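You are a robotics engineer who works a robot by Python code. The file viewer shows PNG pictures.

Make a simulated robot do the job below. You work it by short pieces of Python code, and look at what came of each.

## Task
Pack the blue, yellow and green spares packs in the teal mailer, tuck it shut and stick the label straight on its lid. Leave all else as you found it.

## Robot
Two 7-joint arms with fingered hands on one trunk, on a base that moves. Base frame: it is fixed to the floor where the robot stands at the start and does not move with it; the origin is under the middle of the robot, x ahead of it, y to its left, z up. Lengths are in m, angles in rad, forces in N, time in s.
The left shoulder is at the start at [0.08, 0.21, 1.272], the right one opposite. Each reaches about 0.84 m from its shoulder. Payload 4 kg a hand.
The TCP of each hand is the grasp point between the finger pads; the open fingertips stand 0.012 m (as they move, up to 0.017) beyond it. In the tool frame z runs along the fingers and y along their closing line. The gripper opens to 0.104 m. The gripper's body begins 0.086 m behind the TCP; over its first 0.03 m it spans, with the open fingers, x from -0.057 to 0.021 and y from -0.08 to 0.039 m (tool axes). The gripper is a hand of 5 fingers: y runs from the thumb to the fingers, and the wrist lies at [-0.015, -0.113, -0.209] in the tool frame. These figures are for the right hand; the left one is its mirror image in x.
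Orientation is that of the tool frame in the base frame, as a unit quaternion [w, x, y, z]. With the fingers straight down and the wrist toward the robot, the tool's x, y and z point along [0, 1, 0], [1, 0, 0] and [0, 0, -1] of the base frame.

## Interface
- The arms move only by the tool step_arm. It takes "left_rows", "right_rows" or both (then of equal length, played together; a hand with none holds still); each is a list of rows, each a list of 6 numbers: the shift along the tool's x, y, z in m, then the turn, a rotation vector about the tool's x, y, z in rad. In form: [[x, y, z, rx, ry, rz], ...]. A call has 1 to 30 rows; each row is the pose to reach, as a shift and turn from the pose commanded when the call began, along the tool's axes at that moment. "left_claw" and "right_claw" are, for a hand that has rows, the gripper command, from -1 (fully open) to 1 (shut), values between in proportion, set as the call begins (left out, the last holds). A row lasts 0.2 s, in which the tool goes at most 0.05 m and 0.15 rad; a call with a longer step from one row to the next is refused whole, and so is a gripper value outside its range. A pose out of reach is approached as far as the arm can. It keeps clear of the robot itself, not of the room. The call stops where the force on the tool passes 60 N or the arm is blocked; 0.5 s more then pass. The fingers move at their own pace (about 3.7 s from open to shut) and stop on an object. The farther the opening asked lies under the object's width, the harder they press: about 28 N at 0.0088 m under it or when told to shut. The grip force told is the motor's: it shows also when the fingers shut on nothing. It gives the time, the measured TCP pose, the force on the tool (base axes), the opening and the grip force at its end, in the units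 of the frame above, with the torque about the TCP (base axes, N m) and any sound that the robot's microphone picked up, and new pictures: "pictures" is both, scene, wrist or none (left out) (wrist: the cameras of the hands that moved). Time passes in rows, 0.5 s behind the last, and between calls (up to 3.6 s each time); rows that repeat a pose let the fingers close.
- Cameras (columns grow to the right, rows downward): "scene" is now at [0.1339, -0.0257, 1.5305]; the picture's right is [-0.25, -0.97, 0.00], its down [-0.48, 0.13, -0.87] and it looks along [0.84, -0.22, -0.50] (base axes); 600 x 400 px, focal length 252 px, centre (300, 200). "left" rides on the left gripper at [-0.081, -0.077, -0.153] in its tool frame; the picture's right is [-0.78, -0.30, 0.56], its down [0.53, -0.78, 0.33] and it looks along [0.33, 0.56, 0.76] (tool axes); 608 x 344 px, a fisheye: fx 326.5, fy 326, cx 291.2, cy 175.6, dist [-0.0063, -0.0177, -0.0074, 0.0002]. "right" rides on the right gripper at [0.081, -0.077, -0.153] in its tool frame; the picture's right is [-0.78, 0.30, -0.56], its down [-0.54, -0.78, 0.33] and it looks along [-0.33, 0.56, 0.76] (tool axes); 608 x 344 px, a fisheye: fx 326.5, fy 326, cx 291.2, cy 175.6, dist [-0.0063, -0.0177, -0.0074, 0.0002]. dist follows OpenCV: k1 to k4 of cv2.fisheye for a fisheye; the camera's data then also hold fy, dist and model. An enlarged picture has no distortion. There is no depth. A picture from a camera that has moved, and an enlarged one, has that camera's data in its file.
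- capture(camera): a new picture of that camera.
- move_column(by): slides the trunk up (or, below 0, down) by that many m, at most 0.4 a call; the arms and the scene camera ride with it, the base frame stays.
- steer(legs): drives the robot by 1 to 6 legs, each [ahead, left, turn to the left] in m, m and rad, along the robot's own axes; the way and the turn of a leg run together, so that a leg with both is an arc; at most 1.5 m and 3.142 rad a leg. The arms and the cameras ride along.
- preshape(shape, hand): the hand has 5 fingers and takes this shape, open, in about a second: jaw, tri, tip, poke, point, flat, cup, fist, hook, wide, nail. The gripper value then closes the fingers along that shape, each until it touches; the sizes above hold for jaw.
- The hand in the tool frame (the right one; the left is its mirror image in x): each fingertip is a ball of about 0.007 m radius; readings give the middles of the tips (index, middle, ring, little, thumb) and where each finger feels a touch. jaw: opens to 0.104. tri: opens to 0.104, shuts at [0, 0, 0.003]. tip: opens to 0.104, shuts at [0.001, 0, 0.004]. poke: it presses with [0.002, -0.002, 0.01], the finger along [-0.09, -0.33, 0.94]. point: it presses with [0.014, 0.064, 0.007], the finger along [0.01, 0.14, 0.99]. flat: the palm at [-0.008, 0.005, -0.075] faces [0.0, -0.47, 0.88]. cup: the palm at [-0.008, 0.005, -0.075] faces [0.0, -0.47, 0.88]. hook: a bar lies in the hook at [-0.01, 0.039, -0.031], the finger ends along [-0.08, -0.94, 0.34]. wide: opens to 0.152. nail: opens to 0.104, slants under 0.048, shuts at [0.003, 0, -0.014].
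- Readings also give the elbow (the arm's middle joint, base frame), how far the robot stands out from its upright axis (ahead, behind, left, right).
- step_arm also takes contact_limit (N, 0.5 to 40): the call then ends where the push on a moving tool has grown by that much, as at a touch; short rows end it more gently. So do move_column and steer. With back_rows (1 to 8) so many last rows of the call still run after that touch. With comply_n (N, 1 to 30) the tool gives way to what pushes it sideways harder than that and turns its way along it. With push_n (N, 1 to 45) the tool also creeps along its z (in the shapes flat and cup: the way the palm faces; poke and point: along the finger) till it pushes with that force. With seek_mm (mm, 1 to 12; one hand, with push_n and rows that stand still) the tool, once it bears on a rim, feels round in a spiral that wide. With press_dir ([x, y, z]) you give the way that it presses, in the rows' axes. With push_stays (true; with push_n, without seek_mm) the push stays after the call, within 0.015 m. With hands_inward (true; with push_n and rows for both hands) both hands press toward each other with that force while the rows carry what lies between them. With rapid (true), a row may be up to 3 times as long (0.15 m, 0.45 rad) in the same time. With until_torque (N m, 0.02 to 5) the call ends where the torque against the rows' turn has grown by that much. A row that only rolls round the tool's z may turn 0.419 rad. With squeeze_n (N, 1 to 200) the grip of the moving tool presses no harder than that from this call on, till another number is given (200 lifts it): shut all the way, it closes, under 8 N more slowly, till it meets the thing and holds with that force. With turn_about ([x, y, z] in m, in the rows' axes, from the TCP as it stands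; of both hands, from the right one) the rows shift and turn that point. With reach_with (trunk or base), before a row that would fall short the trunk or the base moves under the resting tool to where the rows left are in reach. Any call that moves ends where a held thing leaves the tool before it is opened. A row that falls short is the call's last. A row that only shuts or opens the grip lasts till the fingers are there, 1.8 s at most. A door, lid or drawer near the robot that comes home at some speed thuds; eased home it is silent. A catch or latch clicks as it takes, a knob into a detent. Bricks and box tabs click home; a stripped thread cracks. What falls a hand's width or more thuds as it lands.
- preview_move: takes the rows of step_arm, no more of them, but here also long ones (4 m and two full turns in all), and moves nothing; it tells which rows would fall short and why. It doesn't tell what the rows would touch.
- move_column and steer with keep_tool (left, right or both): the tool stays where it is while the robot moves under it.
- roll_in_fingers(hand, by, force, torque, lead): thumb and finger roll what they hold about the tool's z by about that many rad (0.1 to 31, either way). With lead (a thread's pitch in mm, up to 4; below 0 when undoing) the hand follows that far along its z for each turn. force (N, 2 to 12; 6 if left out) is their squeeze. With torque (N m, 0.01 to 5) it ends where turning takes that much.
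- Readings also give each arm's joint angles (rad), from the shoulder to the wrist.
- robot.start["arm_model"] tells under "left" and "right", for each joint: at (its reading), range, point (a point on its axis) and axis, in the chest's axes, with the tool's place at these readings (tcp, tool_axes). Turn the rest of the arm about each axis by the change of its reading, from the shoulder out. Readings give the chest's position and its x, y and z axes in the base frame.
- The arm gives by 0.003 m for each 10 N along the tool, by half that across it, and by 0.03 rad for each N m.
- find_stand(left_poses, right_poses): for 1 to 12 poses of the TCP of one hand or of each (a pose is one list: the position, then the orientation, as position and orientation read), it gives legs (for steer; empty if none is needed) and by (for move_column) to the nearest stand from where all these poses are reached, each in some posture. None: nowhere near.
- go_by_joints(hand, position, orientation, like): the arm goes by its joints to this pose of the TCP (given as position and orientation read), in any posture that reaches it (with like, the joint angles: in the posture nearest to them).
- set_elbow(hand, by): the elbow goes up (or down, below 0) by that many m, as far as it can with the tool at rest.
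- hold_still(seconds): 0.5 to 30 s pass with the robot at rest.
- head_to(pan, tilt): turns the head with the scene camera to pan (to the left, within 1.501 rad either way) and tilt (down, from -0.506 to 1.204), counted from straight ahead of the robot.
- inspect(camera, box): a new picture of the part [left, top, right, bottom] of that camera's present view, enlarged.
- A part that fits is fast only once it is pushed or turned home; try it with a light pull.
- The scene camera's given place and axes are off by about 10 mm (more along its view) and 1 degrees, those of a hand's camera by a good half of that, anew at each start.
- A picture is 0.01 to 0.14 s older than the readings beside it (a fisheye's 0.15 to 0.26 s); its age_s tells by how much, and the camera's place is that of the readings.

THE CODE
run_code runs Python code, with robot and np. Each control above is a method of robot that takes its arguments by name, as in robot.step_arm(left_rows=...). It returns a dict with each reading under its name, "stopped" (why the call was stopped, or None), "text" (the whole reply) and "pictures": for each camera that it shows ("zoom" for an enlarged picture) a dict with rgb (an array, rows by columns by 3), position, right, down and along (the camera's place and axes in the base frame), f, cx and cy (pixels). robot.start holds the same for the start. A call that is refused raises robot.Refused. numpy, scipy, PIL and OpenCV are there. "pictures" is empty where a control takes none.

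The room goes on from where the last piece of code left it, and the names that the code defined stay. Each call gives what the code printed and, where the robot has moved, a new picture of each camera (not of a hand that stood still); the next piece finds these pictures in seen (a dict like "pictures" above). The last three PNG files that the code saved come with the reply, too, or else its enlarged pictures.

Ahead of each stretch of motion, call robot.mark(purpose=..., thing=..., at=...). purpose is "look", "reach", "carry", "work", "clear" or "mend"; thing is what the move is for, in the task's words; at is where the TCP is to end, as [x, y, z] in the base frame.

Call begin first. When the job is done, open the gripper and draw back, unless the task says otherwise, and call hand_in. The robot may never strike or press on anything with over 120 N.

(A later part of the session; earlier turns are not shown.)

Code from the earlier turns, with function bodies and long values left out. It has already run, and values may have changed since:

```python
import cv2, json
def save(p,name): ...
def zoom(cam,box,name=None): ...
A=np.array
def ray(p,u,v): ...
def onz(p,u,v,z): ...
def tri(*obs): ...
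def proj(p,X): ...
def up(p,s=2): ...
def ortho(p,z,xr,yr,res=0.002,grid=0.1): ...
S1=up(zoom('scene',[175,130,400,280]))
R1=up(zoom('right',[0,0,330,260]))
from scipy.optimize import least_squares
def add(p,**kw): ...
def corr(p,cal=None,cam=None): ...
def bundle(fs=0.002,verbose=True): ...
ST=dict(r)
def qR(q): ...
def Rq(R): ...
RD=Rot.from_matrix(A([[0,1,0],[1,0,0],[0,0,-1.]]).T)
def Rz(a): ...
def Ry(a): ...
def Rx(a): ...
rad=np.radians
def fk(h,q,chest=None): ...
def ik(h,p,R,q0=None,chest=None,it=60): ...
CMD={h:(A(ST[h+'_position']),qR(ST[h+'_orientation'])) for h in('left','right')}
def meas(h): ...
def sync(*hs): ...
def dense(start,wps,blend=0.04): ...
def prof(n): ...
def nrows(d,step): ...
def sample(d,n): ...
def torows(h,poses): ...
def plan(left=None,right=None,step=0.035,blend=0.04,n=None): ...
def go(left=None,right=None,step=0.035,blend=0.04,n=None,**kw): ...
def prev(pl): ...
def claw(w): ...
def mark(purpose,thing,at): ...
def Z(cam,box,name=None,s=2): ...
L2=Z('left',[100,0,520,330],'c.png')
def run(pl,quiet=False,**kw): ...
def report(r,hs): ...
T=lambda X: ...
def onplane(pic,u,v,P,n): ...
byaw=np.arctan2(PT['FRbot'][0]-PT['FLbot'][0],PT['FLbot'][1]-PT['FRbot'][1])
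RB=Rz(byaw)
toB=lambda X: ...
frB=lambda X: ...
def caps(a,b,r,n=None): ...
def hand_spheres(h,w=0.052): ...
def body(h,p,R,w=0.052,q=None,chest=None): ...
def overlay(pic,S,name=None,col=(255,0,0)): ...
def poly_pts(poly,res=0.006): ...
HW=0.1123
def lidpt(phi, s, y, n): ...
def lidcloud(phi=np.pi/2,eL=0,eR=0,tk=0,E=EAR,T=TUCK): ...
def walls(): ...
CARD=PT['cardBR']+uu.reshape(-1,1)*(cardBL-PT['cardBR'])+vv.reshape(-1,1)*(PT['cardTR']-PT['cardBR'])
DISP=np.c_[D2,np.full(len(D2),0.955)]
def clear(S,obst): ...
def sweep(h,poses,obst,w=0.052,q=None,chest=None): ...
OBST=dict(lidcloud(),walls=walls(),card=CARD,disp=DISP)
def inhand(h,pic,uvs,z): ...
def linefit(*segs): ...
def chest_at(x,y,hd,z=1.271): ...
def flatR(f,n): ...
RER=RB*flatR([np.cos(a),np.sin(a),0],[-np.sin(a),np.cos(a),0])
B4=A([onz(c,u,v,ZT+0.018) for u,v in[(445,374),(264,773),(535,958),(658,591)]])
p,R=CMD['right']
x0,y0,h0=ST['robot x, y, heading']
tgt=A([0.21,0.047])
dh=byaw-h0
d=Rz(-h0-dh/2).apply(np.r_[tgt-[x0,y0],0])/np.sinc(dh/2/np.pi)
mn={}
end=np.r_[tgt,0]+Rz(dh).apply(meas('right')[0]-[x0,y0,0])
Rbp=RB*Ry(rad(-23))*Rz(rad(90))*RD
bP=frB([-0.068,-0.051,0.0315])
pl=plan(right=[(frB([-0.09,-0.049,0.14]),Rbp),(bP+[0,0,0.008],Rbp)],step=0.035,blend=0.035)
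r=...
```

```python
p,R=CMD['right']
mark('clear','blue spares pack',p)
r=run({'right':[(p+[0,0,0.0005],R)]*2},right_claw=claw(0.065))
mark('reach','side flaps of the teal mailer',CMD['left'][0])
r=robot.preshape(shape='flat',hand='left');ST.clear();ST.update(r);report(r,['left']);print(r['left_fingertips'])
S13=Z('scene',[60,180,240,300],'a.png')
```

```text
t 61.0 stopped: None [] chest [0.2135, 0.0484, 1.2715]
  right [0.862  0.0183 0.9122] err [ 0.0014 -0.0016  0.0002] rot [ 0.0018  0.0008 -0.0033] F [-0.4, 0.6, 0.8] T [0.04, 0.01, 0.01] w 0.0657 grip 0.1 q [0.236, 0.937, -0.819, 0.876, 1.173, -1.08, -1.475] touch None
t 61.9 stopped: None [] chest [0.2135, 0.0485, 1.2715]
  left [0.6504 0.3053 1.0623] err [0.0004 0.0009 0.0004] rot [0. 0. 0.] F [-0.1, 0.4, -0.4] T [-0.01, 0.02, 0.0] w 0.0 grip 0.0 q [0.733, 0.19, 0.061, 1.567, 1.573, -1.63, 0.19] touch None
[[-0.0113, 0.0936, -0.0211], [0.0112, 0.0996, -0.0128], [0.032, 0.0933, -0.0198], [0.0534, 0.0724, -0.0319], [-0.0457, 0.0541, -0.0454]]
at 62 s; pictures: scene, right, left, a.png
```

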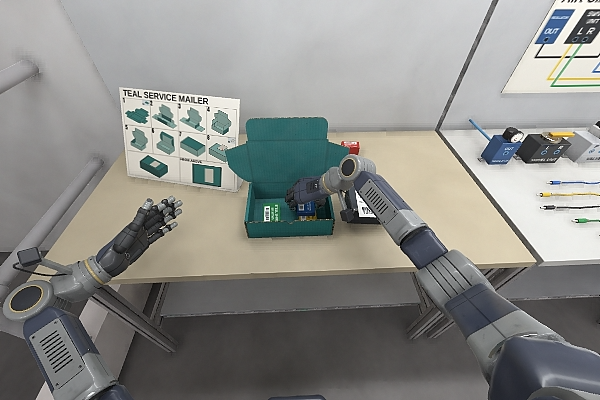

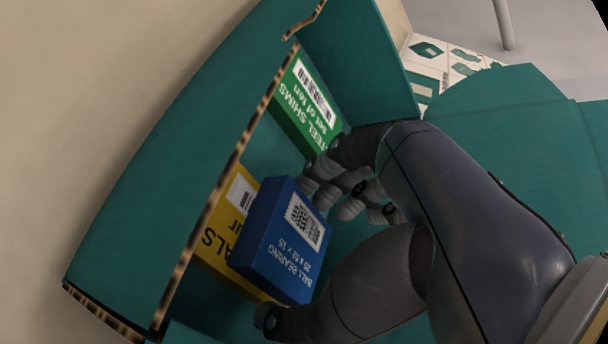

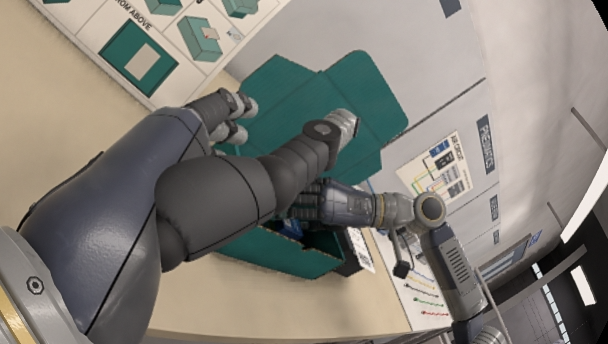

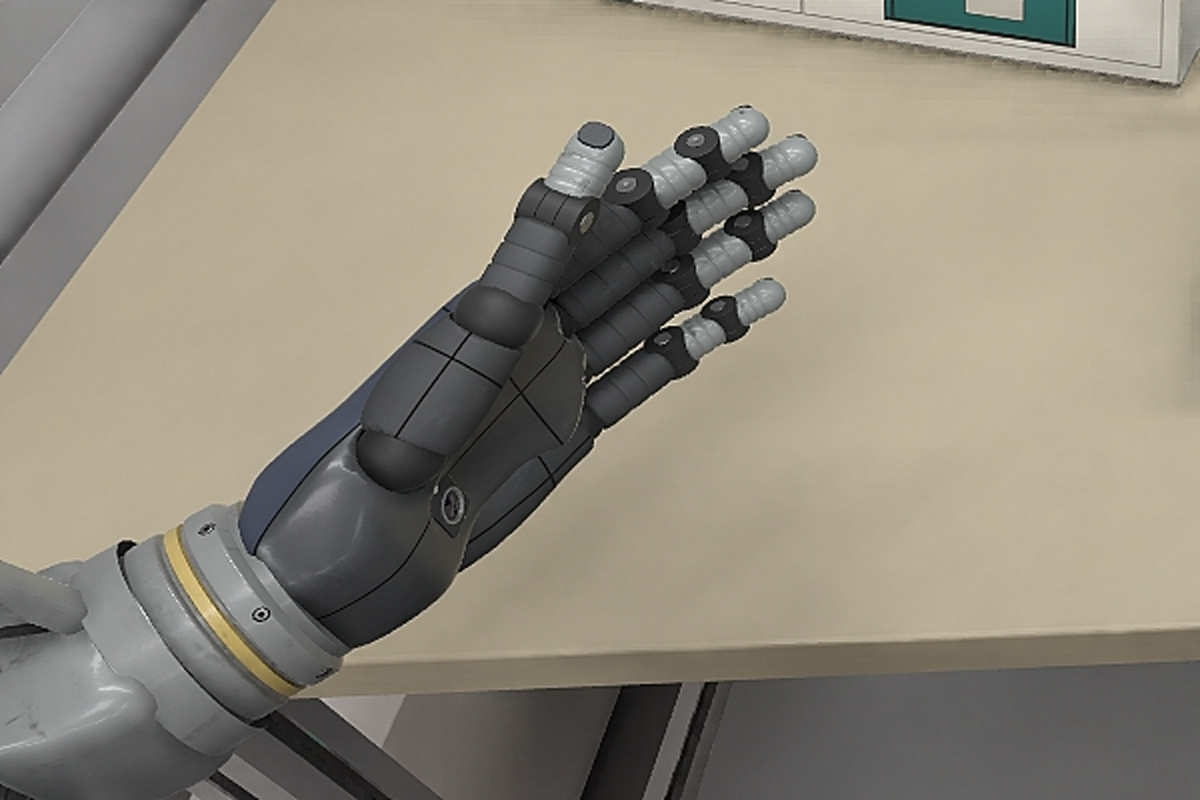

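```python
RT=RB*Ry(rad(-12))*RD
p,R=CMD['right']
pre=frB([-0.135,-0.005,0.29])
pl=plan(right=[(p+[-0.012,0.002,0.10],R),(pre,RT)],step=0.04,blend=0.03)
sweep('right',pl['right'],OBST,0.066);prev(pl)
mark('reach','tuck flap of the teal mailer',pre)
r=run(pl)
if not r['stopped']:
    r=robot.preshape(shape='flat',hand='right');ST.clear();ST.update(r);report(r,['right']);print(r['left_fingertips'],r['right_fingertips'])
S14=Z('scene',[205,90,385,250],'a.png')
L14=Z('left',[220,20,520,290],'b.png')
```

```text
right ik err 0.0001 q [-0.0195  1.1673 -0.7246  1.531   0.2008 -1.7709  0.7488] {'lid': (0.0241, 0), 'earL': (0.1151, 0), 'earR': (0.0662, 1), 'tuck': (0.0385, 6), 'walls': (0.003, 0), 'card': (0.1993, 0), 'disp': (0.0684, 1), 'table': (0.0288, 0), 'wall': (0.4393, 0)}
every row is in reach
right fingertips at the last pose, as now bent (base frame): [[0.833, 0.07, 1.173], [0.832, 0.053, 1.173], [0.833, 0.036, 1.177], [0.833, 0.021, 1.189], [0.753, 0.061, 1.157]]
t 66.0 stopped: None [] chest [0.2133, 0.0487, 1.2718]
  right [0.7927 0.0633 1.1689] err [ 0.0007 -0.0003 -0.0001] rot [ 0.0007  0.0011 -0.0001] F [0.4, 0.5, -0.5] T [-0.01, 0.01, -0.03] w 0.0657 grip 0.0 q [-0.028, 1.157, -0.705, 1.541, 0.185, -1.782, 0.737] touch None
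t 66.9 stopped: None [] chest [0.2133, 0.0489, 1.2718]
  right [0.7926 0.0635 1.1687] err [ 0.0006 -0.0001 -0.0003] rot [ 0.0007  0.0011 -0.0001] F [-0.1, 0.2, -0.6] T [-0.02, 0.0, -0.01] w 0.0961 grip 0.1 q [-0.028, 1.157, -0.707, 1.541, 0.185, -1.78, 0.735] touch None
[[-0.0119, 0.0958, -0.0251], [0.0105, 0.1055, -0.0203], [0.0321, 0.0951, -0.0201], [0.0548, 0.0746, -0.0369], [-0.0406, 0.0568, -0.0467]] [[0.0109, 0.0913, -0.0194], [-0.0112, 0.1049, -0.0182], [-0.0326, 0.0899, -0.0168], [-0.0531, 0.0723, -0.0319], [0.0452, 0.0538, -0.046]]
at 67 s; pictures: scene, right, left, a.png, b.png
```

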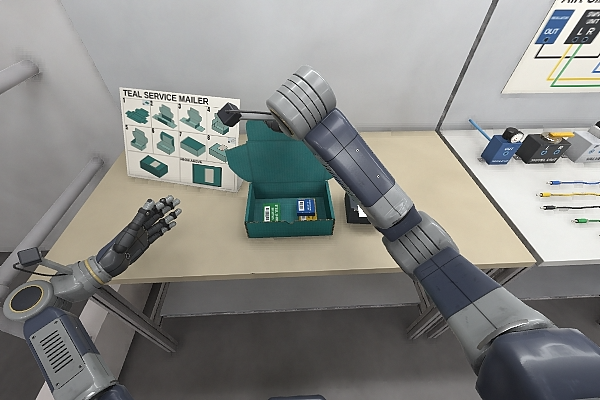

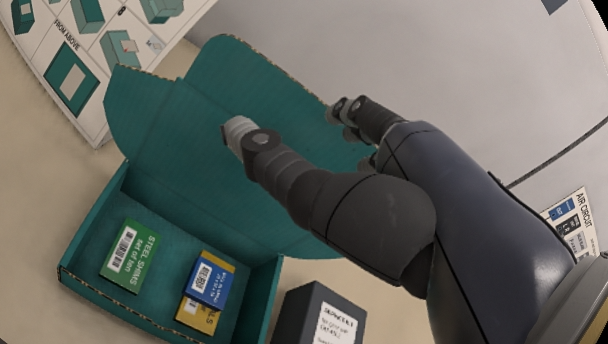

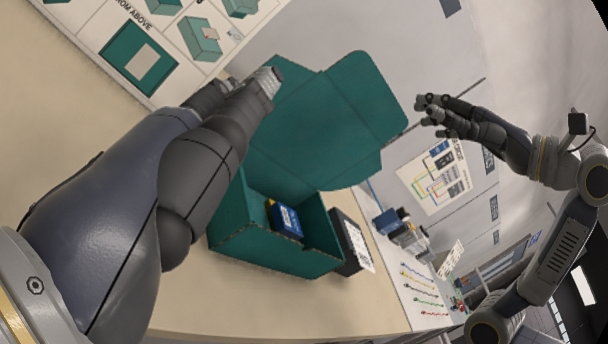

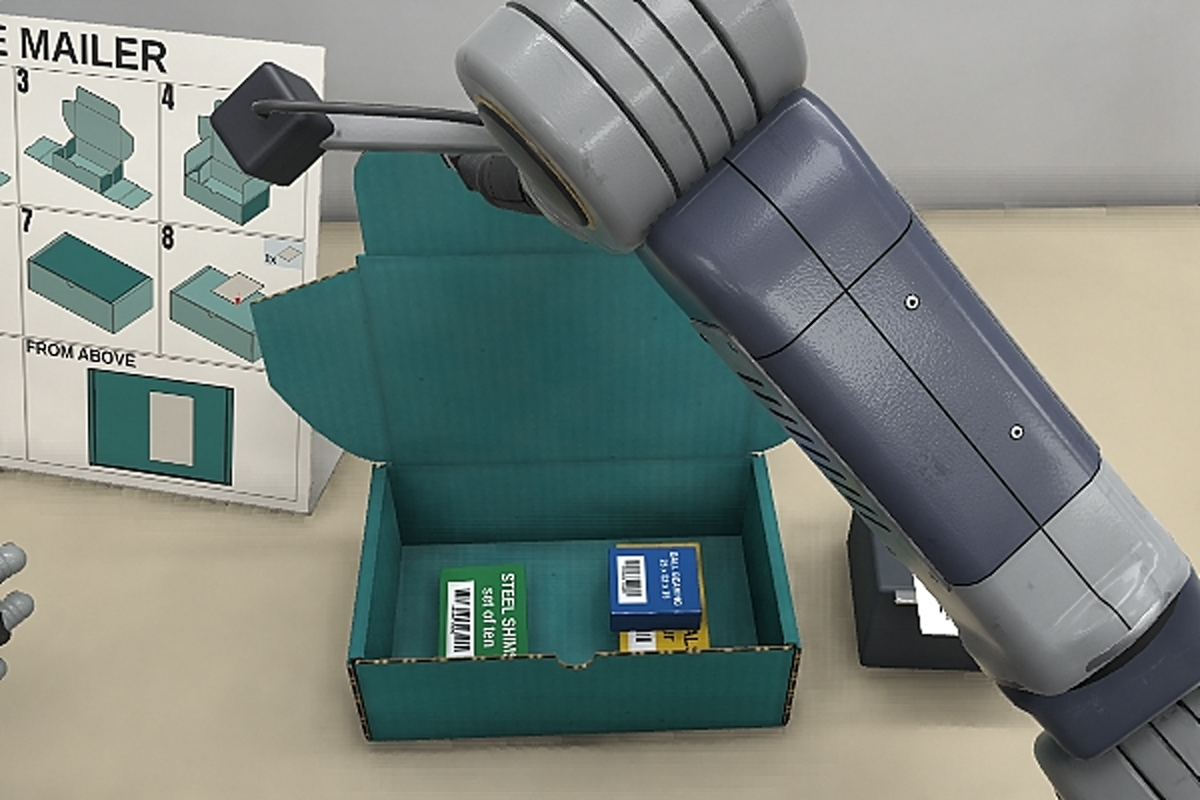

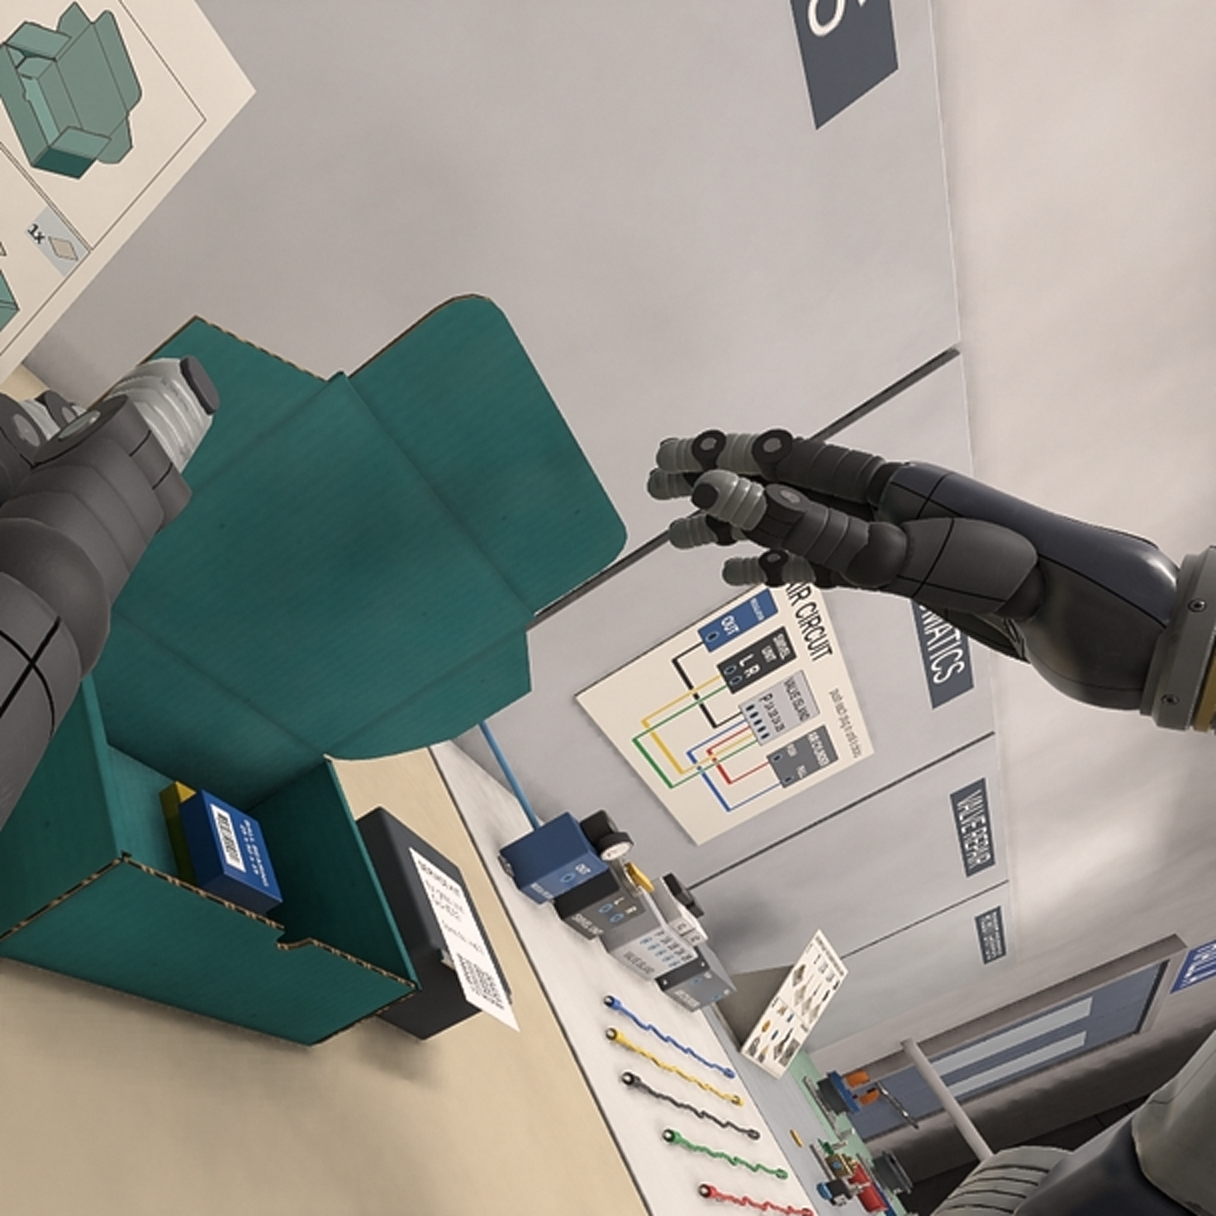

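```python
R14=Z('right',[60,20,350,320],'a.png')
nB=RB.apply([1,0,0])
def onlid(pic,uvs,x=0):return A([toB(onplane(corr(pic),u,v,frB([x,0,0]),nB)) for u,v in uvs])
print('tuck',onlid(L14,[(352,374),(448,304),(470,296),(490,299),(506,316),(623,520),(626,540),(621,557),(535,615),(346,371),(528,628)]))
print('tuck S1',onlid(S1,[(345,60),(560,52),(755,44)]))
print('earL',onlid(L2,[(517,402),(505,420),(490,434),(465,447),(430,456),(380,460),(296,454),(77,304)]))
print('earR',onlid(R1,[(960,597),(975,606),(1000,612),(1040,615),(1085,611),(1137,598)]))
print('wall top L2',[toB(onz(corr(L2),u,v,0.9555)) for u,v in[(522,409),(1040,412),(508,430),(1050,444)]])
```

```text
tuck [[ 0.      0.1118  0.2336]
 [-0.      0.1093  0.2801]
 [-0.      0.1055  0.2888]
 [ 0.      0.0979  0.2948]
 [ 0.      0.0856  0.2968]
 [-0.     -0.0757  0.2967]
 [ 0.     -0.0922  0.293 ]
 [ 0.     -0.1029  0.2863]
 [ 0.     -0.1045  0.2308]
 [ 0.      0.115   0.2325]
 [-0.     -0.1115  0.2232]]
tuck S1 [[ 0.      0.0881  0.2965]
 [-0.     -0.0027  0.2964]
 [-0.     -0.0865  0.2968]]
earL [[-0.      0.1155  0.0802]
 [-0.      0.1239  0.082 ]
 [-0.      0.1319  0.0857]
 [-0.      0.1419  0.0934]
 [-0.      0.1524  0.1049]
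 [-0.      0.1637  0.1209]
 [ 0.      0.1768  0.1453]
 [-0.      0.1765  0.2017]]
earR [[ 0.     -0.116   0.0796]
 [-0.     -0.1237  0.0806]
 [ 0.     -0.1344  0.0872]
 [-0.     -0.1494  0.1012]
 [ 0.     -0.1634  0.1199]
 [-0.     -0.176   0.1437]]
wall top L2 [array([0.0003, 0.1157, 0.0765]), array([-0.1526,  0.1163,  0.0765]), array([0.0026, 0.1244, 0.0765]), array([-0.1562,  0.1241,  0.0765])]
at 67 s; pictures: a.png
```

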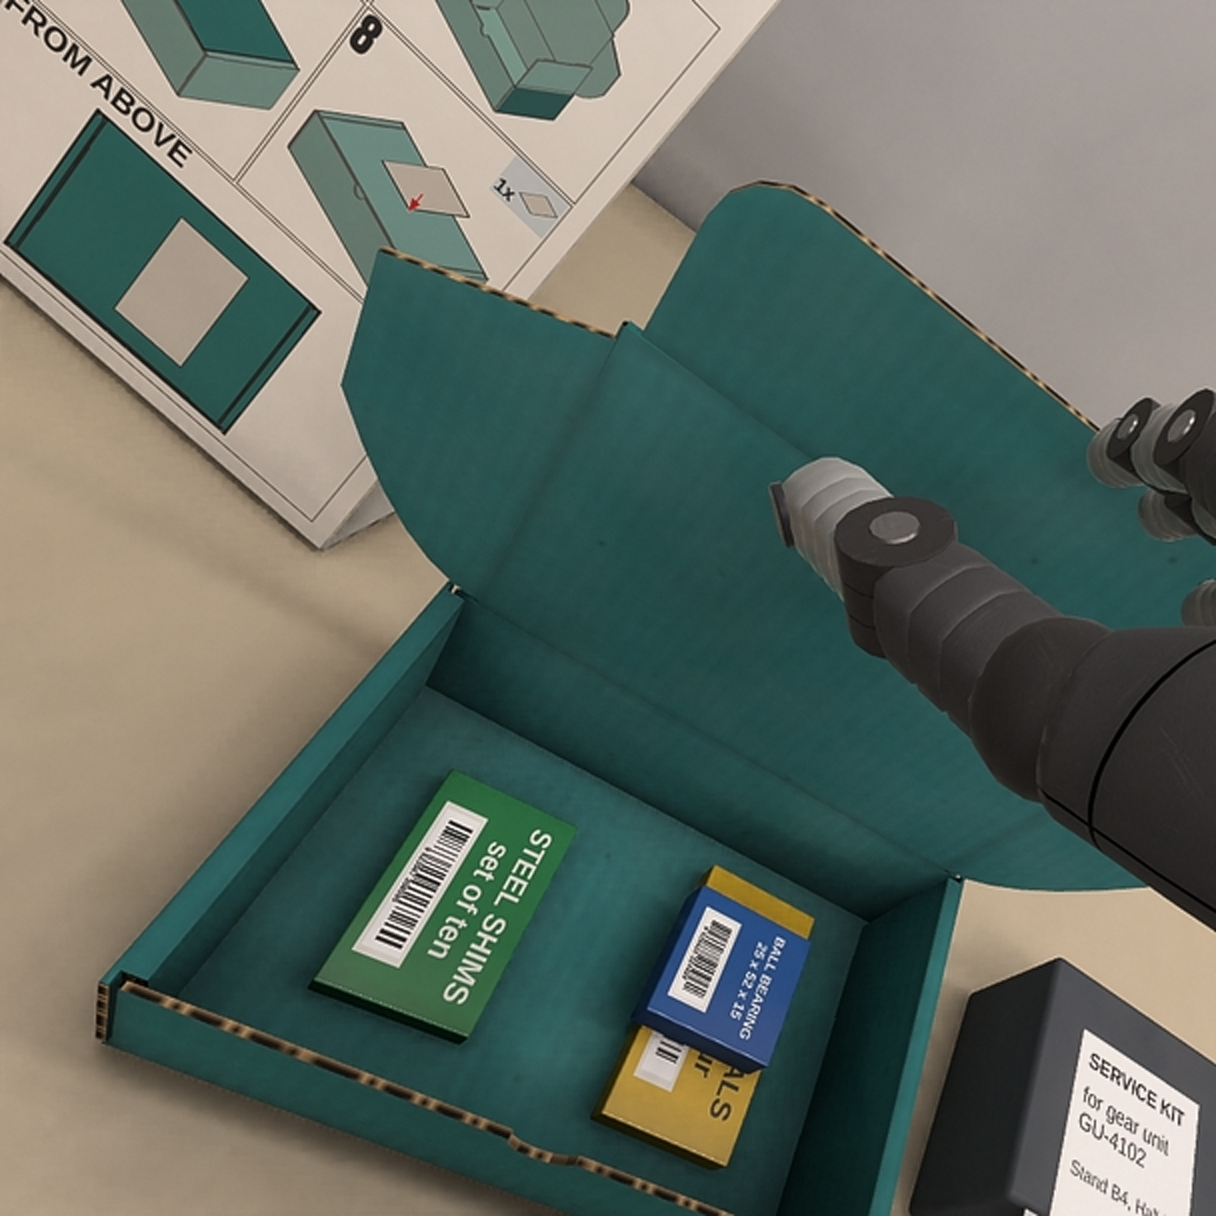

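```python
HZ=0.0785;LL=0.153;TL=0.065
TUCKP=[(-0.1075,0),(0.1075,0),(0.1065,0.047),(0.101,0.059),(0.086,0.065),(-0.086,0.065),(-0.101,0.059),(-0.1065,0.047)];TUCK=poly_pts(TUCKP)
EARP=[(0,0.0015),(0.0115,0.003),(0.021,0.008),(0.030,0.015),(0.039,0.025),(0.051,0.042),(0.0635,0.066),(0.0635,0.123),(0,0.147)];EAR=poly_pts(EARP)
def flap_tip(C,psi,T,a,ell,r):
    # 2D: first axis is box x, second is the flap's unfolded direction
    d=A([-np.sin(psi),np.cos(psi)]);m=A([np.cos(psi),np.sin(psi)]);f=A([np.cos(a),-np.sin(a)]);nn=A([-np.sin(a),-np.cos(a)])
    pt=np.pi/2-a
    if psi<=pt:return C+T*d+0.0015*m-nn*r+f*ell
    return C+(T-ell-r*(psi-pt))*d+(r+0.0015)*m
QR=A([-0.02,0.100,-0.020])
def tuckpose(phi,tk,dz=0):
    C=A([0.0015-LL*np.cos(phi),HZ+LL*np.sin(phi)]);t=flap_tip(C,np.pi/2-phi+tk,TL,rad(17),0.016,0.0095)
    return frB([t[0],-0.015,t[1]+dz])-RT.apply(QR),RT
def outline(pic,phi,eL,eR,tk,name=None):
    c=corr(pic);im=pic['rgb'].copy()
    G=lidcloud(phi,eL,eR,tk,A(EARP),A(TUCKP));G['lid']=lidpt(phi,A([0,0,LL,LL]),A([-HW,HW,HW,-HW]),0)
    G['rim']=frB([[0,0.1245,0.0765],[-0.157,0.1245,0.0765],[-0.157,-0.1245,0.0765],[0,-0.1245,0.0765]])
    for v in G.values():cv2.polylines(im,[proj(c,v).round().astype(np.int32)],True,(255,60,60),1,cv2.LINE_AA)
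    if name:save(im,name)
    return im
p0=tuckpose(np.pi/2,0)[0];print(toB(p0),toB(CMD['right'][0]))
mark('reach','tuck flap of the teal mailer',p0)
r=go(right=[(p0+[0.002,0,0.012],RT),(p0+[0.001,0,0.002],RT)],step=0.02,blend=0.008)
r=go(right=[(p0+[-0.002,0,-0.005],RT)],step=0.002,contact_limit=1.5);print(r['right_fingertips'])
print(CMD['right'][0]-p0)
L15=Z('left',[300,20,480,200],'a.png')
```

```text
[-0.0726  0.005   0.2606] [-0.135 -0.005  0.29 ]
t 68.6 stopped: None [] chest [0.2134, 0.0489, 1.2718]
  right [0.8562 0.0765 1.1408] err [ 0.0011  0.0008 -0.0008] rot [ 0.0007  0.0011 -0.0001] F [0.5, -1.1, 0.1] T [-0.01, 0.01, 0.03] w 0.0961 grip 0.1 q [-0.066, 1.18, -0.695, 1.272, 0.171, -1.555, 0.7] touch None
t 70.1 stopped: None [] chest [0.2134, 0.0489, 1.2712]
  right [0.8531 0.0755 1.1345] err [ 0.001  -0.0002 -0.0001] rot [ 0.0007  0.0011 -0.0001] F [0.1, 0.1, -0.5] T [-0.03, 0.02, -0.01] w 0.0961 grip 0.1 q [-0.051, 1.168, -0.723, 1.292, 0.178, -1.552, 0.721] touch None
[[0.0114, 0.0966, -0.0255], [-0.0108, 0.106, -0.0199], [-0.0333, 0.0986, -0.0239], [-0.0561, 0.0739, -0.0374], [0.0398, 0.0569, -0.0474]]
[-0.002  0.    -0.005]
at 70 s; pictures: scene, right, a.png
```

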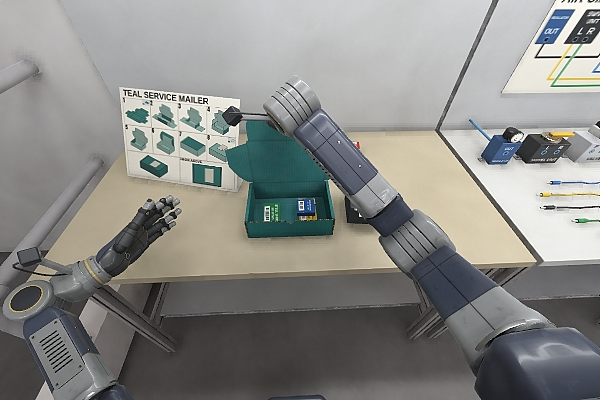

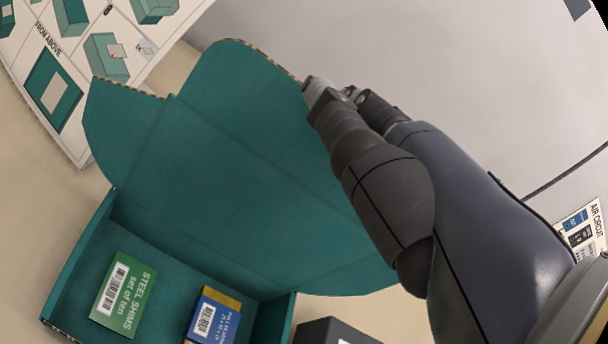

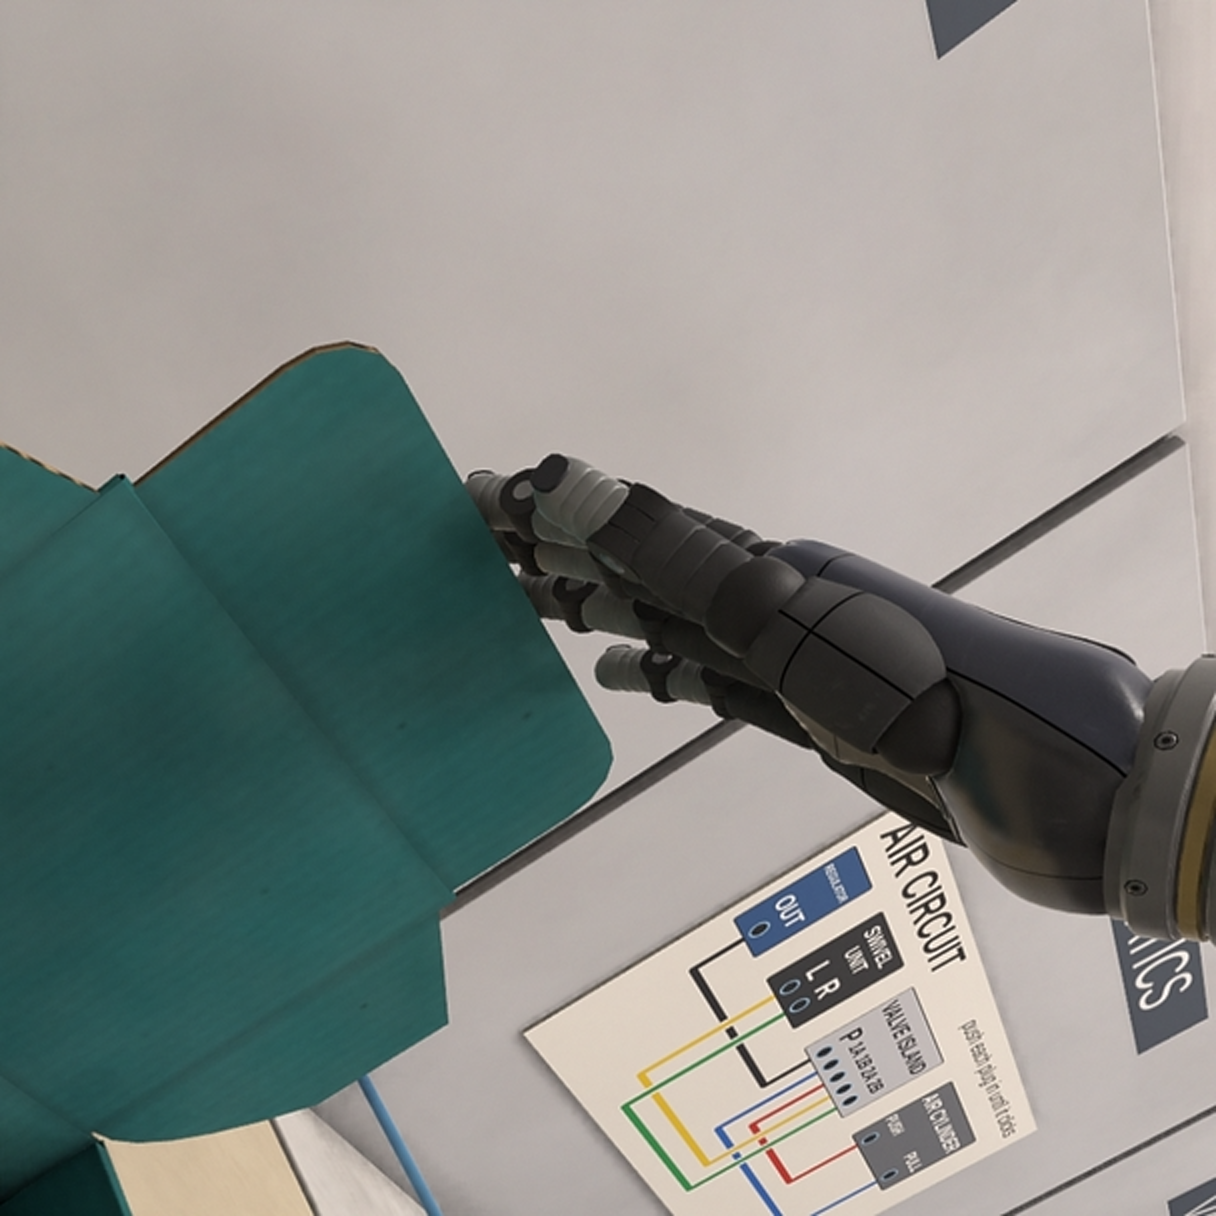

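```python
MR=A([-0.0108,0.106,-0.020]);ML=A([0.0108,0.106,-0.020])
def tuckpose(phi,tk,ell=0.019,R=RT,a=rad(16)):
    C=A([0.0015-LL*np.cos(phi),HZ+LL*np.sin(phi)]);t=flap_tip(C,np.pi/2-phi+tk,TL,a,ell,0.007)
    return frB([t[0],-0.006,t[1]])-R.apply(MR),R
print(CMD['right'][0]-tuckpose(np.pi/2,0)[0])
wp=[tuckpose(rad(90-2*t/50),rad(t)) for t in(8,16,24,32,41,50)]
wp[0]=(wp[0][0]+[0,0,-0.001],RT)
mark('work','tuck flap of the teal mailer',wp[-1][0])
r=go(right=wp,step=0.007,blend=0.003,contact_limit=12)
L16=Z('left',[220,20,520,290]);outline(L16,rad(88),0,0,rad(50),'a.png')
R16=Z('right',[60,20,350,320]);outline(R16,rad(88),0,0,rad(50),'b.png')
```

```text
[ 0.0017  0.0003 -0.0008]
t 73.7 stopped: stopped in row 12 (right hand): the force on the tool changed by as much as was asked; the commanded pose now lies on the row's line, as far along as the tool got [] chest [0.213, 0.0493, 1.2725]
  right [0.7971 0.0736 1.1232] err [-0.0037 -0.0001  0.0048] rot [-0.0052 -0.0574 -0.0022] F [0.5, 0.1, 4.5] T [-0.09, -0.35, -0.01] w 0.0961 grip 0.1 q [-0.016, 1.026, -0.785, 1.571, 0.072, -1.662, 0.789] touch [[0.0109, 0.0833, -0.0259], [-0.0106, 0.0834, -0.025], [-0.0313, 0.0828, -0.0254], None, None]
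at 74 s; pictures: scene, right, a.png, b.png
```

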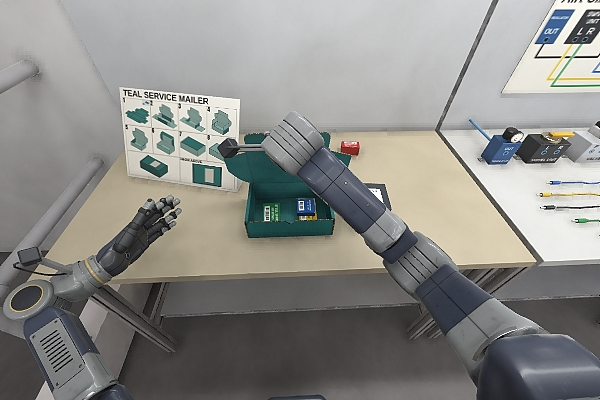

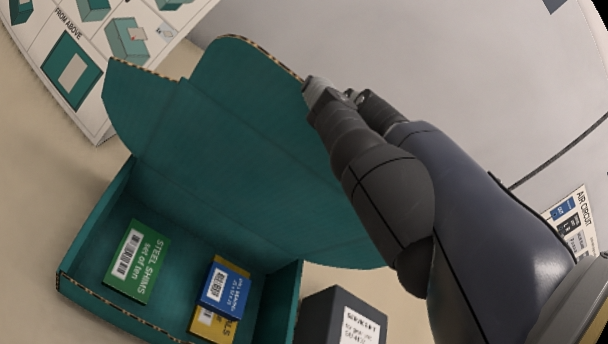

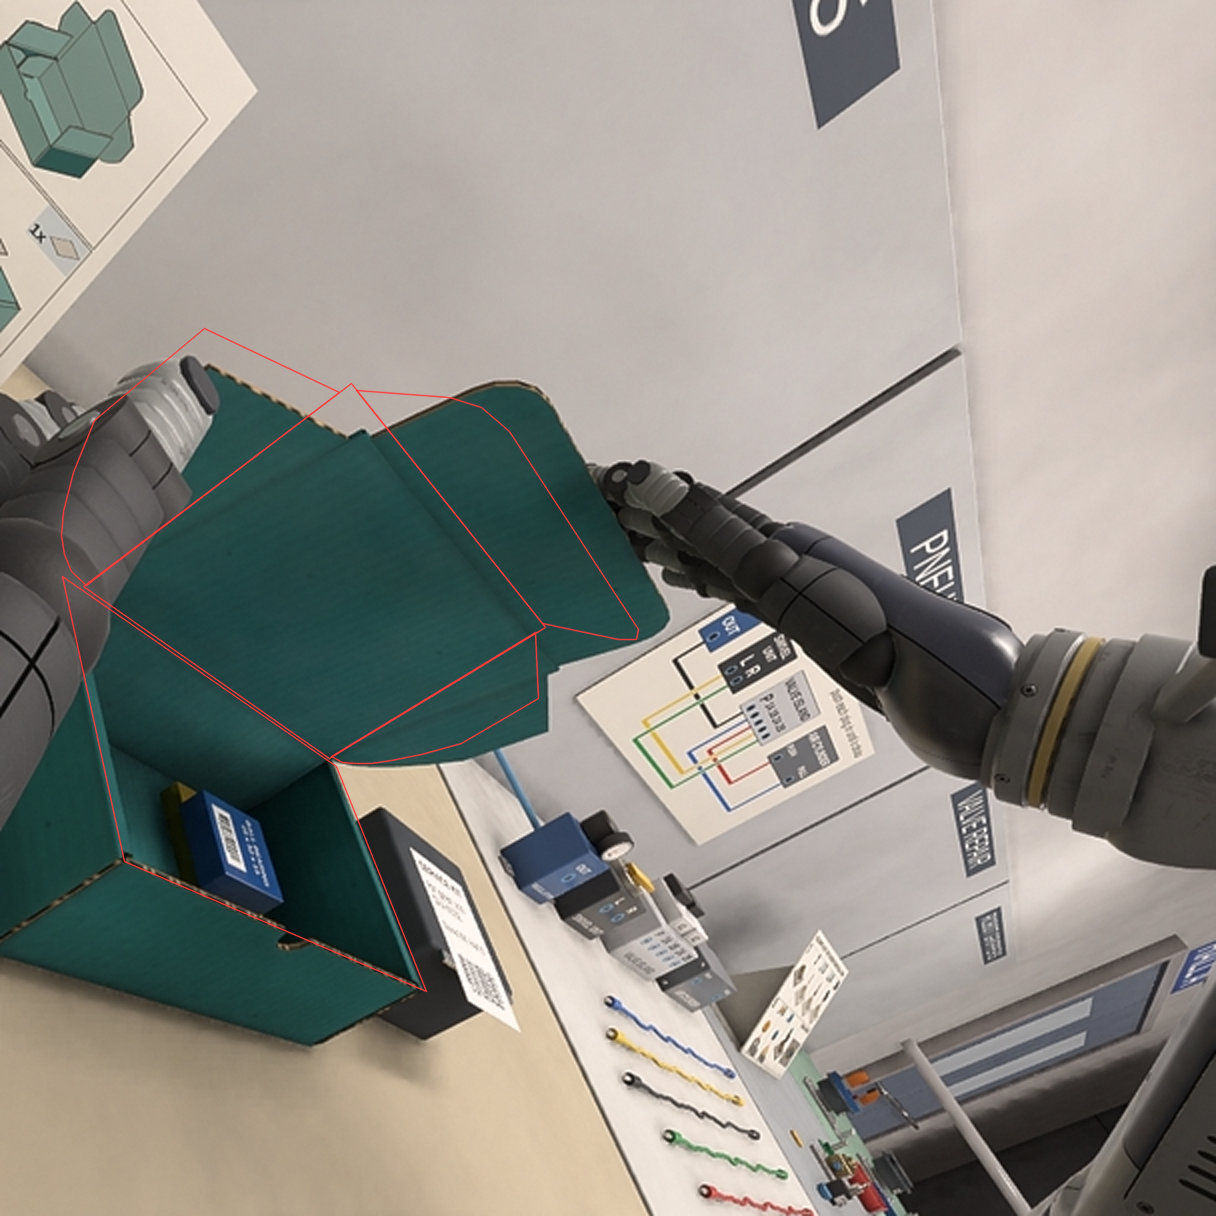

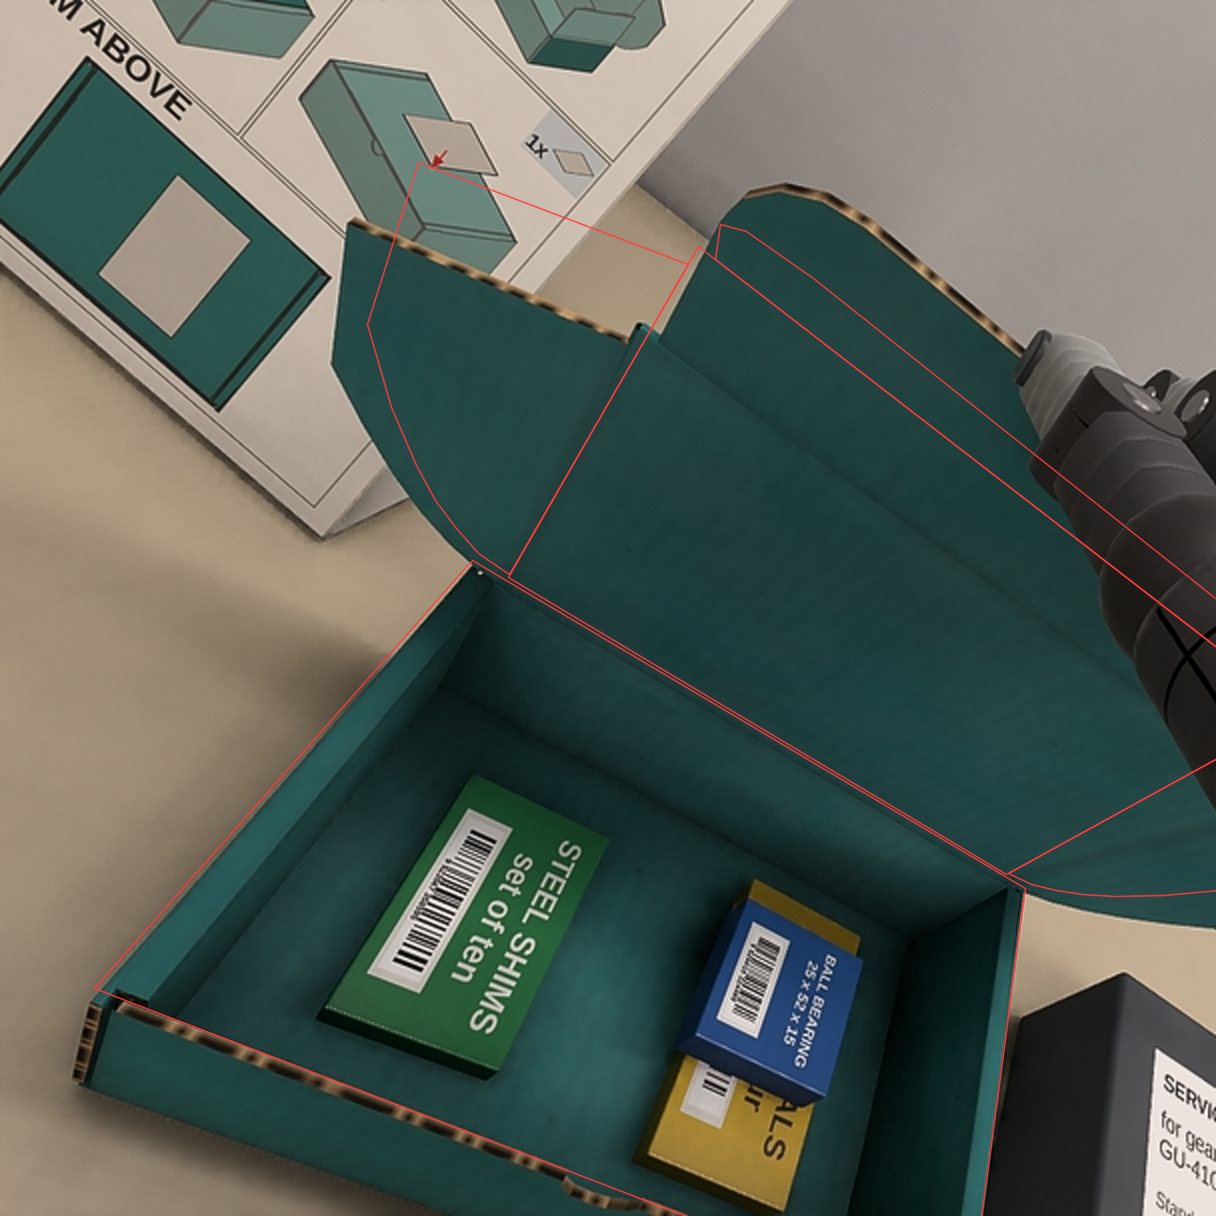

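```python
print(r['text'])
def feat(name,phi,eL,eR,tk):
    if name=='lidL':return lidpt(phi,LL,HW,0)
    if name=='lidR':return lidpt(phi,LL,-HW,0)
    if name[:3]=='ear':
        sg,e=(1,eL) if name[3]=='L' else(-1,eR);s=0.123 if name.endswith('tip') else 0.066
        return lidpt(phi,s,sg*(HW+0.0635*np.cos(e)),0.0635*np.sin(e))
def fitlid(obs,x0,w=0.05):
    x0=rad(A(x0,float))
    def res(x):
        o=list((x-x0)*w)
        for pic,nm,u,v in obs:
            c=corr(pic)
            if nm in('edge','crease'):
                T_=TL if nm=='edge' else 0
                a,b=proj(c,lidpt(x[0],LL+T_*np.cos(x[3]),A([-0.05,0.05]),T_*np.sin(x[3])));t=(b-a)/np.linalg.norm(b-a);o.append(t[0]*(v-a[1])-t[1]*(u-a[0]))
            else:o+=list(proj(c,feat(nm,*x))[0]-[u,v])
        return o
    s=least_squares(res,x0);print('phi,eL,eR,tk',np.degrees(s.x),'res',s.fun[4:].round(1));return s.x
x=fitlid([(L16,'lidL',363,431),(L16,'lidR',559,668),(L16,'earRtip',548,732),(L16,'edge',655,585),(L16,'edge',570,435),(R16,'lidL',641,326),(R16,'earLtip',348,226),(R16,'earL2',332,364),(R16,'edge',930,275)],[76,0,0,0])
```

```text
t: 73.7
left_position: [0.6503, 0.3056, 1.0622]
left_orientation: [0.528, 0.468, 0.528, -0.472]
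left_ft_force: [-1.0, 0.8, -0.2]
left_wrist_torque: [-0.03, 0.01, 0.01]
left_gripper_width: 0.0959
left_finger_force: 0.0
left_shape: flat
left_fingertips: [[-0.0119, 0.0958, -0.0251], [0.0105, 0.1055, -0.0203], [0.0321, 0.0951, -0.0201], [0.0548, 0.0746, -0.0369], [-0.0406, 0.0568, -0.0467]]
left_joint angles: [0.733, 0.192, 0.059, 1.566, 1.571, -1.63, 0.192]
left_elbow: [0.3118, 0.2881, 0.9752]
right_position: [0.7971, 0.0736, 1.1232]
right_orientation: [0.095, 0.689, 0.712, 0.093]
right_ft_force: [0.5, 0.1, 4.5]
right_wrist_torque: [-0.09, -0.35, -0.01]
right_gripper_width: 0.0961
right_finger_force: 0.1
right_shape: flat
right_fingertips: [[0.0109, 0.0929, -0.0216], [-0.0108, 0.1053, -0.0182], [-0.033, 0.0968, -0.0222], [-0.0561, 0.0739, -0.0374], [0.0398, 0.0569, -0.0474]]
right_touch: [[0.0109, 0.0833, -0.0259], [-0.0106, 0.0834, -0.025], [-0.0313, 0.0828, -0.0254], -, -]
right_joint angles: [-0.016, 1.026, -0.785, 1.571, 0.072, -1.662, 0.789]
right_elbow: [0.5469, -0.1611, 1.1029]
right joints allow a turn about the tool's z of: [1.92, -2.793]
trunk travel left (down, up): [-0.646, 0.194]
robot x, y, heading: [0.2112, 0.0472, 0.03]
stands out: [0.692, 0.27, 0.496, 0.283]
chest position: [0.213, 0.0493, 1.2725]
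chest axes: [[0.9996, 0.0289, -0.002], [-0.0289, 0.9996, -0.0008], [0.002, 0.0009, 1.0]]
head pan, tilt: [-0.051, 0.799]
stopped in row 12 (right hand): the force on the tool changed by as much as was asked; the commanded pose now lies on the row's line, as far along as the tool got
phi,eL,eR,tk [75.6354  2.5294 -0.7109  4.3323] res [  4.6   4.6   3.9   4.    3.4  -0.8   1.    3.3  -4.3 -11.3  -8.8  -9.1  -5.1  -6.   -0.7]
at 74 s; pictures: none, as the robot has not moved
```

```python
jaw_spheres=hand_spheres
def hand_spheres(h,w=0.052):
    if w!='flat':return jaw_spheres(h,w)
    S=[]
    for tip,m in(([0.0114,0.0966,-0.0255],[0.006,0.02,-0.068]),([-0.0108,0.106,-0.02],[-0.011,0.026,-0.064]),([-0.0333,0.0986,-0.0239],[-0.029,0.022,-0.066]),([-0.0561,0.0739,-0.0374],[-0.047,0.014,-0.071])):
        tip,m=A(tip),A(m);S+=caps(tip,tip+0.2*(m-tip),0.007)+caps(tip+0.2*(m-tip),m,0.009)
    S+=caps([0.0398,0.0569,-0.0474],[0.04,0.038,-0.056],0.009)+caps([0.04,0.038,-0.056],[0.032,0.006,-0.072],0.011)+caps([0.032,0.006,-0.072],[0.012,-0.025,-0.09],0.014)
    for x in(0.005,-0.017,-0.04):S+=caps([x,0.018,-0.08],[x*0.7-0.004,-0.035,-0.115],0.017)
    S+=caps([-0.015,-0.05,-0.126],[-0.015,-0.085,-0.172],0.034)
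    S+=caps([0.085,-0.083,-0.162],[0.086,-0.085,-0.164],0.022,2)+caps([0.081,-0.08,-0.16],[0,-0.08,-0.16],0.008)
    S=A(S)
    if h=='left':S[:,0]*=-1
    return S
def between(a,b):return round(float((np.linalg.norm(a[:,None,:3]-b[None,:,:3],axis=2)-a[:,None,3]-b[None,:,3]).min()),4)
WALLS=walls()
def obst(phi,eL,eR,tk):return dict(lidcloud(rad(phi),rad(eL),rad(eR),rad(tk)),walls=WALLS,card=CARD,disp=DISP)
def sideR(h,a,pitch=0):
    sg=1 if h=='left' else -1;a=rad(a)
    return RB*Ry(rad(pitch))*flatR([np.cos(a),-sg*np.sin(a),0],[-np.sin(a),-sg*np.cos(a),0])
phi=rad(76)
for a_,yy,ss in((30,-0.04,0.085),(40,-0.04,0.085),(40,-0.06,0.08),(35,-0.06,0.078)):
    RS=sideR('left',a_);sup=lidpt(phi,ss,yy,0.007)-RS.apply(ML)
    pl=plan(left=[(sup+RB.apply([-0.05,0.02,0]),RS),(sup,RS)]);q=sweep('left',pl['left'],obst(76,0,0,4),'flat')
    SL=body('left',sup,RS,'flat',q)
    print(a_,yy,ss,clear(SL,obst(76,0,0,60))['tuck'],clear(SL,obst(76,0,110,60))['earR'],[between(SL,body('right',*tuckpose(phi,rad(t)),'flat',ik('right',*tuckpose(phi,rad(t)))[0])) for t in(4,30,50,60,70)],min(between(body('left',*pp,'flat'),body('right',*meas('right'),'flat',ST['right_joint angles'])) for pp in pl['left']))
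prev(pl)
```

```text
left ik err 0.0002 q [ 0.0916  0.4264 -0.3285  1.2408  1.6204 -0.7364  0.1132] {'lid': (0.0001, 12), 'earL': (0.0833, 6), 'earR': (0.0656, 12), 'tuck': (0.0331, 12), 'walls': (0.0345, 6), 'card': (0.2092, 5), 'disp': (0.1518, 12), 'table': (0.0912, 11), 'wall': (0.4352, 12)}
30 -0.04 0.085 0.0181 0.0582 [0.0716, 0.0525, 0.0327, 0.0222, 0.0143] 0.0716
left ik err 0.0001 q [ 0.1139  0.5392 -0.2638  1.077   1.6855 -1.0097  0.0357] {'lid': (0.0001, 11), 'earL': (0.0814, 5), 'earR': (0.0656, 11), 'tuck': (0.028, 11), 'walls': (0.035, 5), 'card': (0.2085, 4), 'disp': (0.153, 11), 'table': (0.0911, 10), 'wall': (0.4352, 11)}
40 -0.04 0.085 0.0168 0.0586 [0.0701, 0.0512, 0.0326, 0.0226, 0.0152] 0.0701
left ik err 0.0001 q [ 0.074   0.5479 -0.2796  1.0499  1.7075 -0.9596  0.0122] {'lid': (0.0005, 12), 'earL': (0.0849, 5), 'earR': (0.0458, 12), 'tuck': (0.0294, 12), 'walls': (0.0318, 8), 'card': (0.2096, 5), 'disp': (0.1329, 12), 'table': (0.0862, 10), 'wall': (0.4333, 12)}
40 -0.06 0.08 0.0208 0.0398 [0.0757, 0.0569, 0.0366, 0.0256, 0.0177] 0.0745
left ik err 0.0001 q [ 0.0629  0.4896 -0.3102  1.1298  1.6876 -0.8235  0.0394] {'lid': (0.0002, 12), 'earL': (0.0855, 5), 'earR': (0.0458, 12), 'tuck': (0.0326, 12), 'walls': (0.0296, 8), 'card': (0.2097, 5), 'disp': (0.1316, 12), 'table': (0.0843, 10), 'wall': (0.4328, 12)}
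35 -0.06 0.078 0.0235 0.0399 [0.0763, 0.0569, 0.0401, 0.0291, 0.0214] 0.0722
every row is in reach
left fingertips at the last pose, as now bent (base frame): [[0.894, 0.018, 1.054], [0.904, 0.012, 1.031], [0.893, 0.014, 1.01], [0.874, 0.032, 0.987], [0.857, 0.043, 1.083]]
at 74 s; pictures: scene
```

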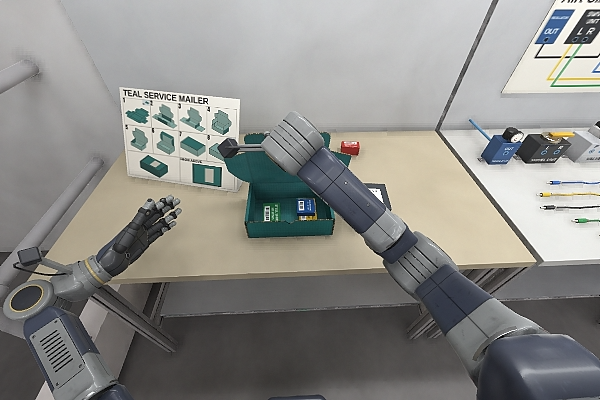

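```python
RS=sideR('left',30)
supL=lambda phi,ss=0.085,yy=-0.055,n=0.007:(lidpt(rad(phi),ss,yy,n)-RS.apply(ML),RS)
mark('mend','lid of the teal mailer',supL(77)[0])
r=go(left=[(supL(76)[0]+RB.apply([-0.06,0.025,0]),RS),supL(72)],step=0.035)
r=go(left=[supL(77.5)],step=0.003,contact_limit=3)
report(r,['right'])
for t in(5,15,30,45,60):print(t,tuckpose(rad(78),rad(t),0.0225)[0]-CMD['right'][0])
R17=Z('right',[60,20,350,320]);outline(R17,rad(77),0,0,rad(8),'b.png')
```

```text
t 77.4 stopped: None [] chest [0.2152, 0.0489, 1.2717]
  left [ 0.7885 -0.0042  1.0466] err [-0.0013 -0.0012 -0.0004] rot [-0.      0.002   0.0048] F [-0.3, -0.2, 0.9] T [0.0, 0.03, -0.01] w 0.0959 grip 0.1 q [0.051, 0.401, -0.321, 1.274, 1.595, -0.696, 0.129] touch None
t 78.9 stopped: stopped in row 5 (left hand): the force on the tool changed by as much as was asked; the commanded pose now lies on the row's line, as far along as the tool got [] chest [0.215, 0.0489, 1.2717]
  left [ 0.7945 -0.0033  1.0482] err [ 0.0002 -0.0004 -0.0004] rot [-0.001   0.003   0.0038] F [-1.3, -0.2, -0.6] T [-0.04, 0.14, 0.01] w 0.0959 grip 0.2 q [0.047, 0.417, -0.319, 1.258, 1.597, -0.696, 0.134] touch [None, [0.0076, 0.1144, -0.0176], None, None, None]
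t 78.9 stopped: stopped in row 5 (left hand): the force on the tool changed by as much as was asked; the commanded pose now lies on the row's line, as far along as the tool got [] chest [0.215, 0.0489, 1.2717]
  right [0.7962 0.0727 1.1207] err [-0.0046 -0.001   0.0023] rot [-0.0016 -0.0388  0.001 ] F [0.7, -0.4, 1.7] T [0.01, -0.14, -0.01] w 0.0001 grip 0.1 q [-0.016, 1.028, -0.778, 1.567, 0.084, -1.667, 0.785] touch [[0.0115, 0.0861, -0.0279], None, [-0.0332, 0.0862, -0.028], None, None]
5 [0.002  0.0001 0.0102]
15 [-0.0086 -0.0003  0.0062]
30 [-0.0228 -0.0008 -0.003 ]
45 [-0.0341 -0.0012 -0.0157]
60 [-0.0418 -0.0014 -0.0308]
at 79 s; pictures: scene, right, left, b.png
```

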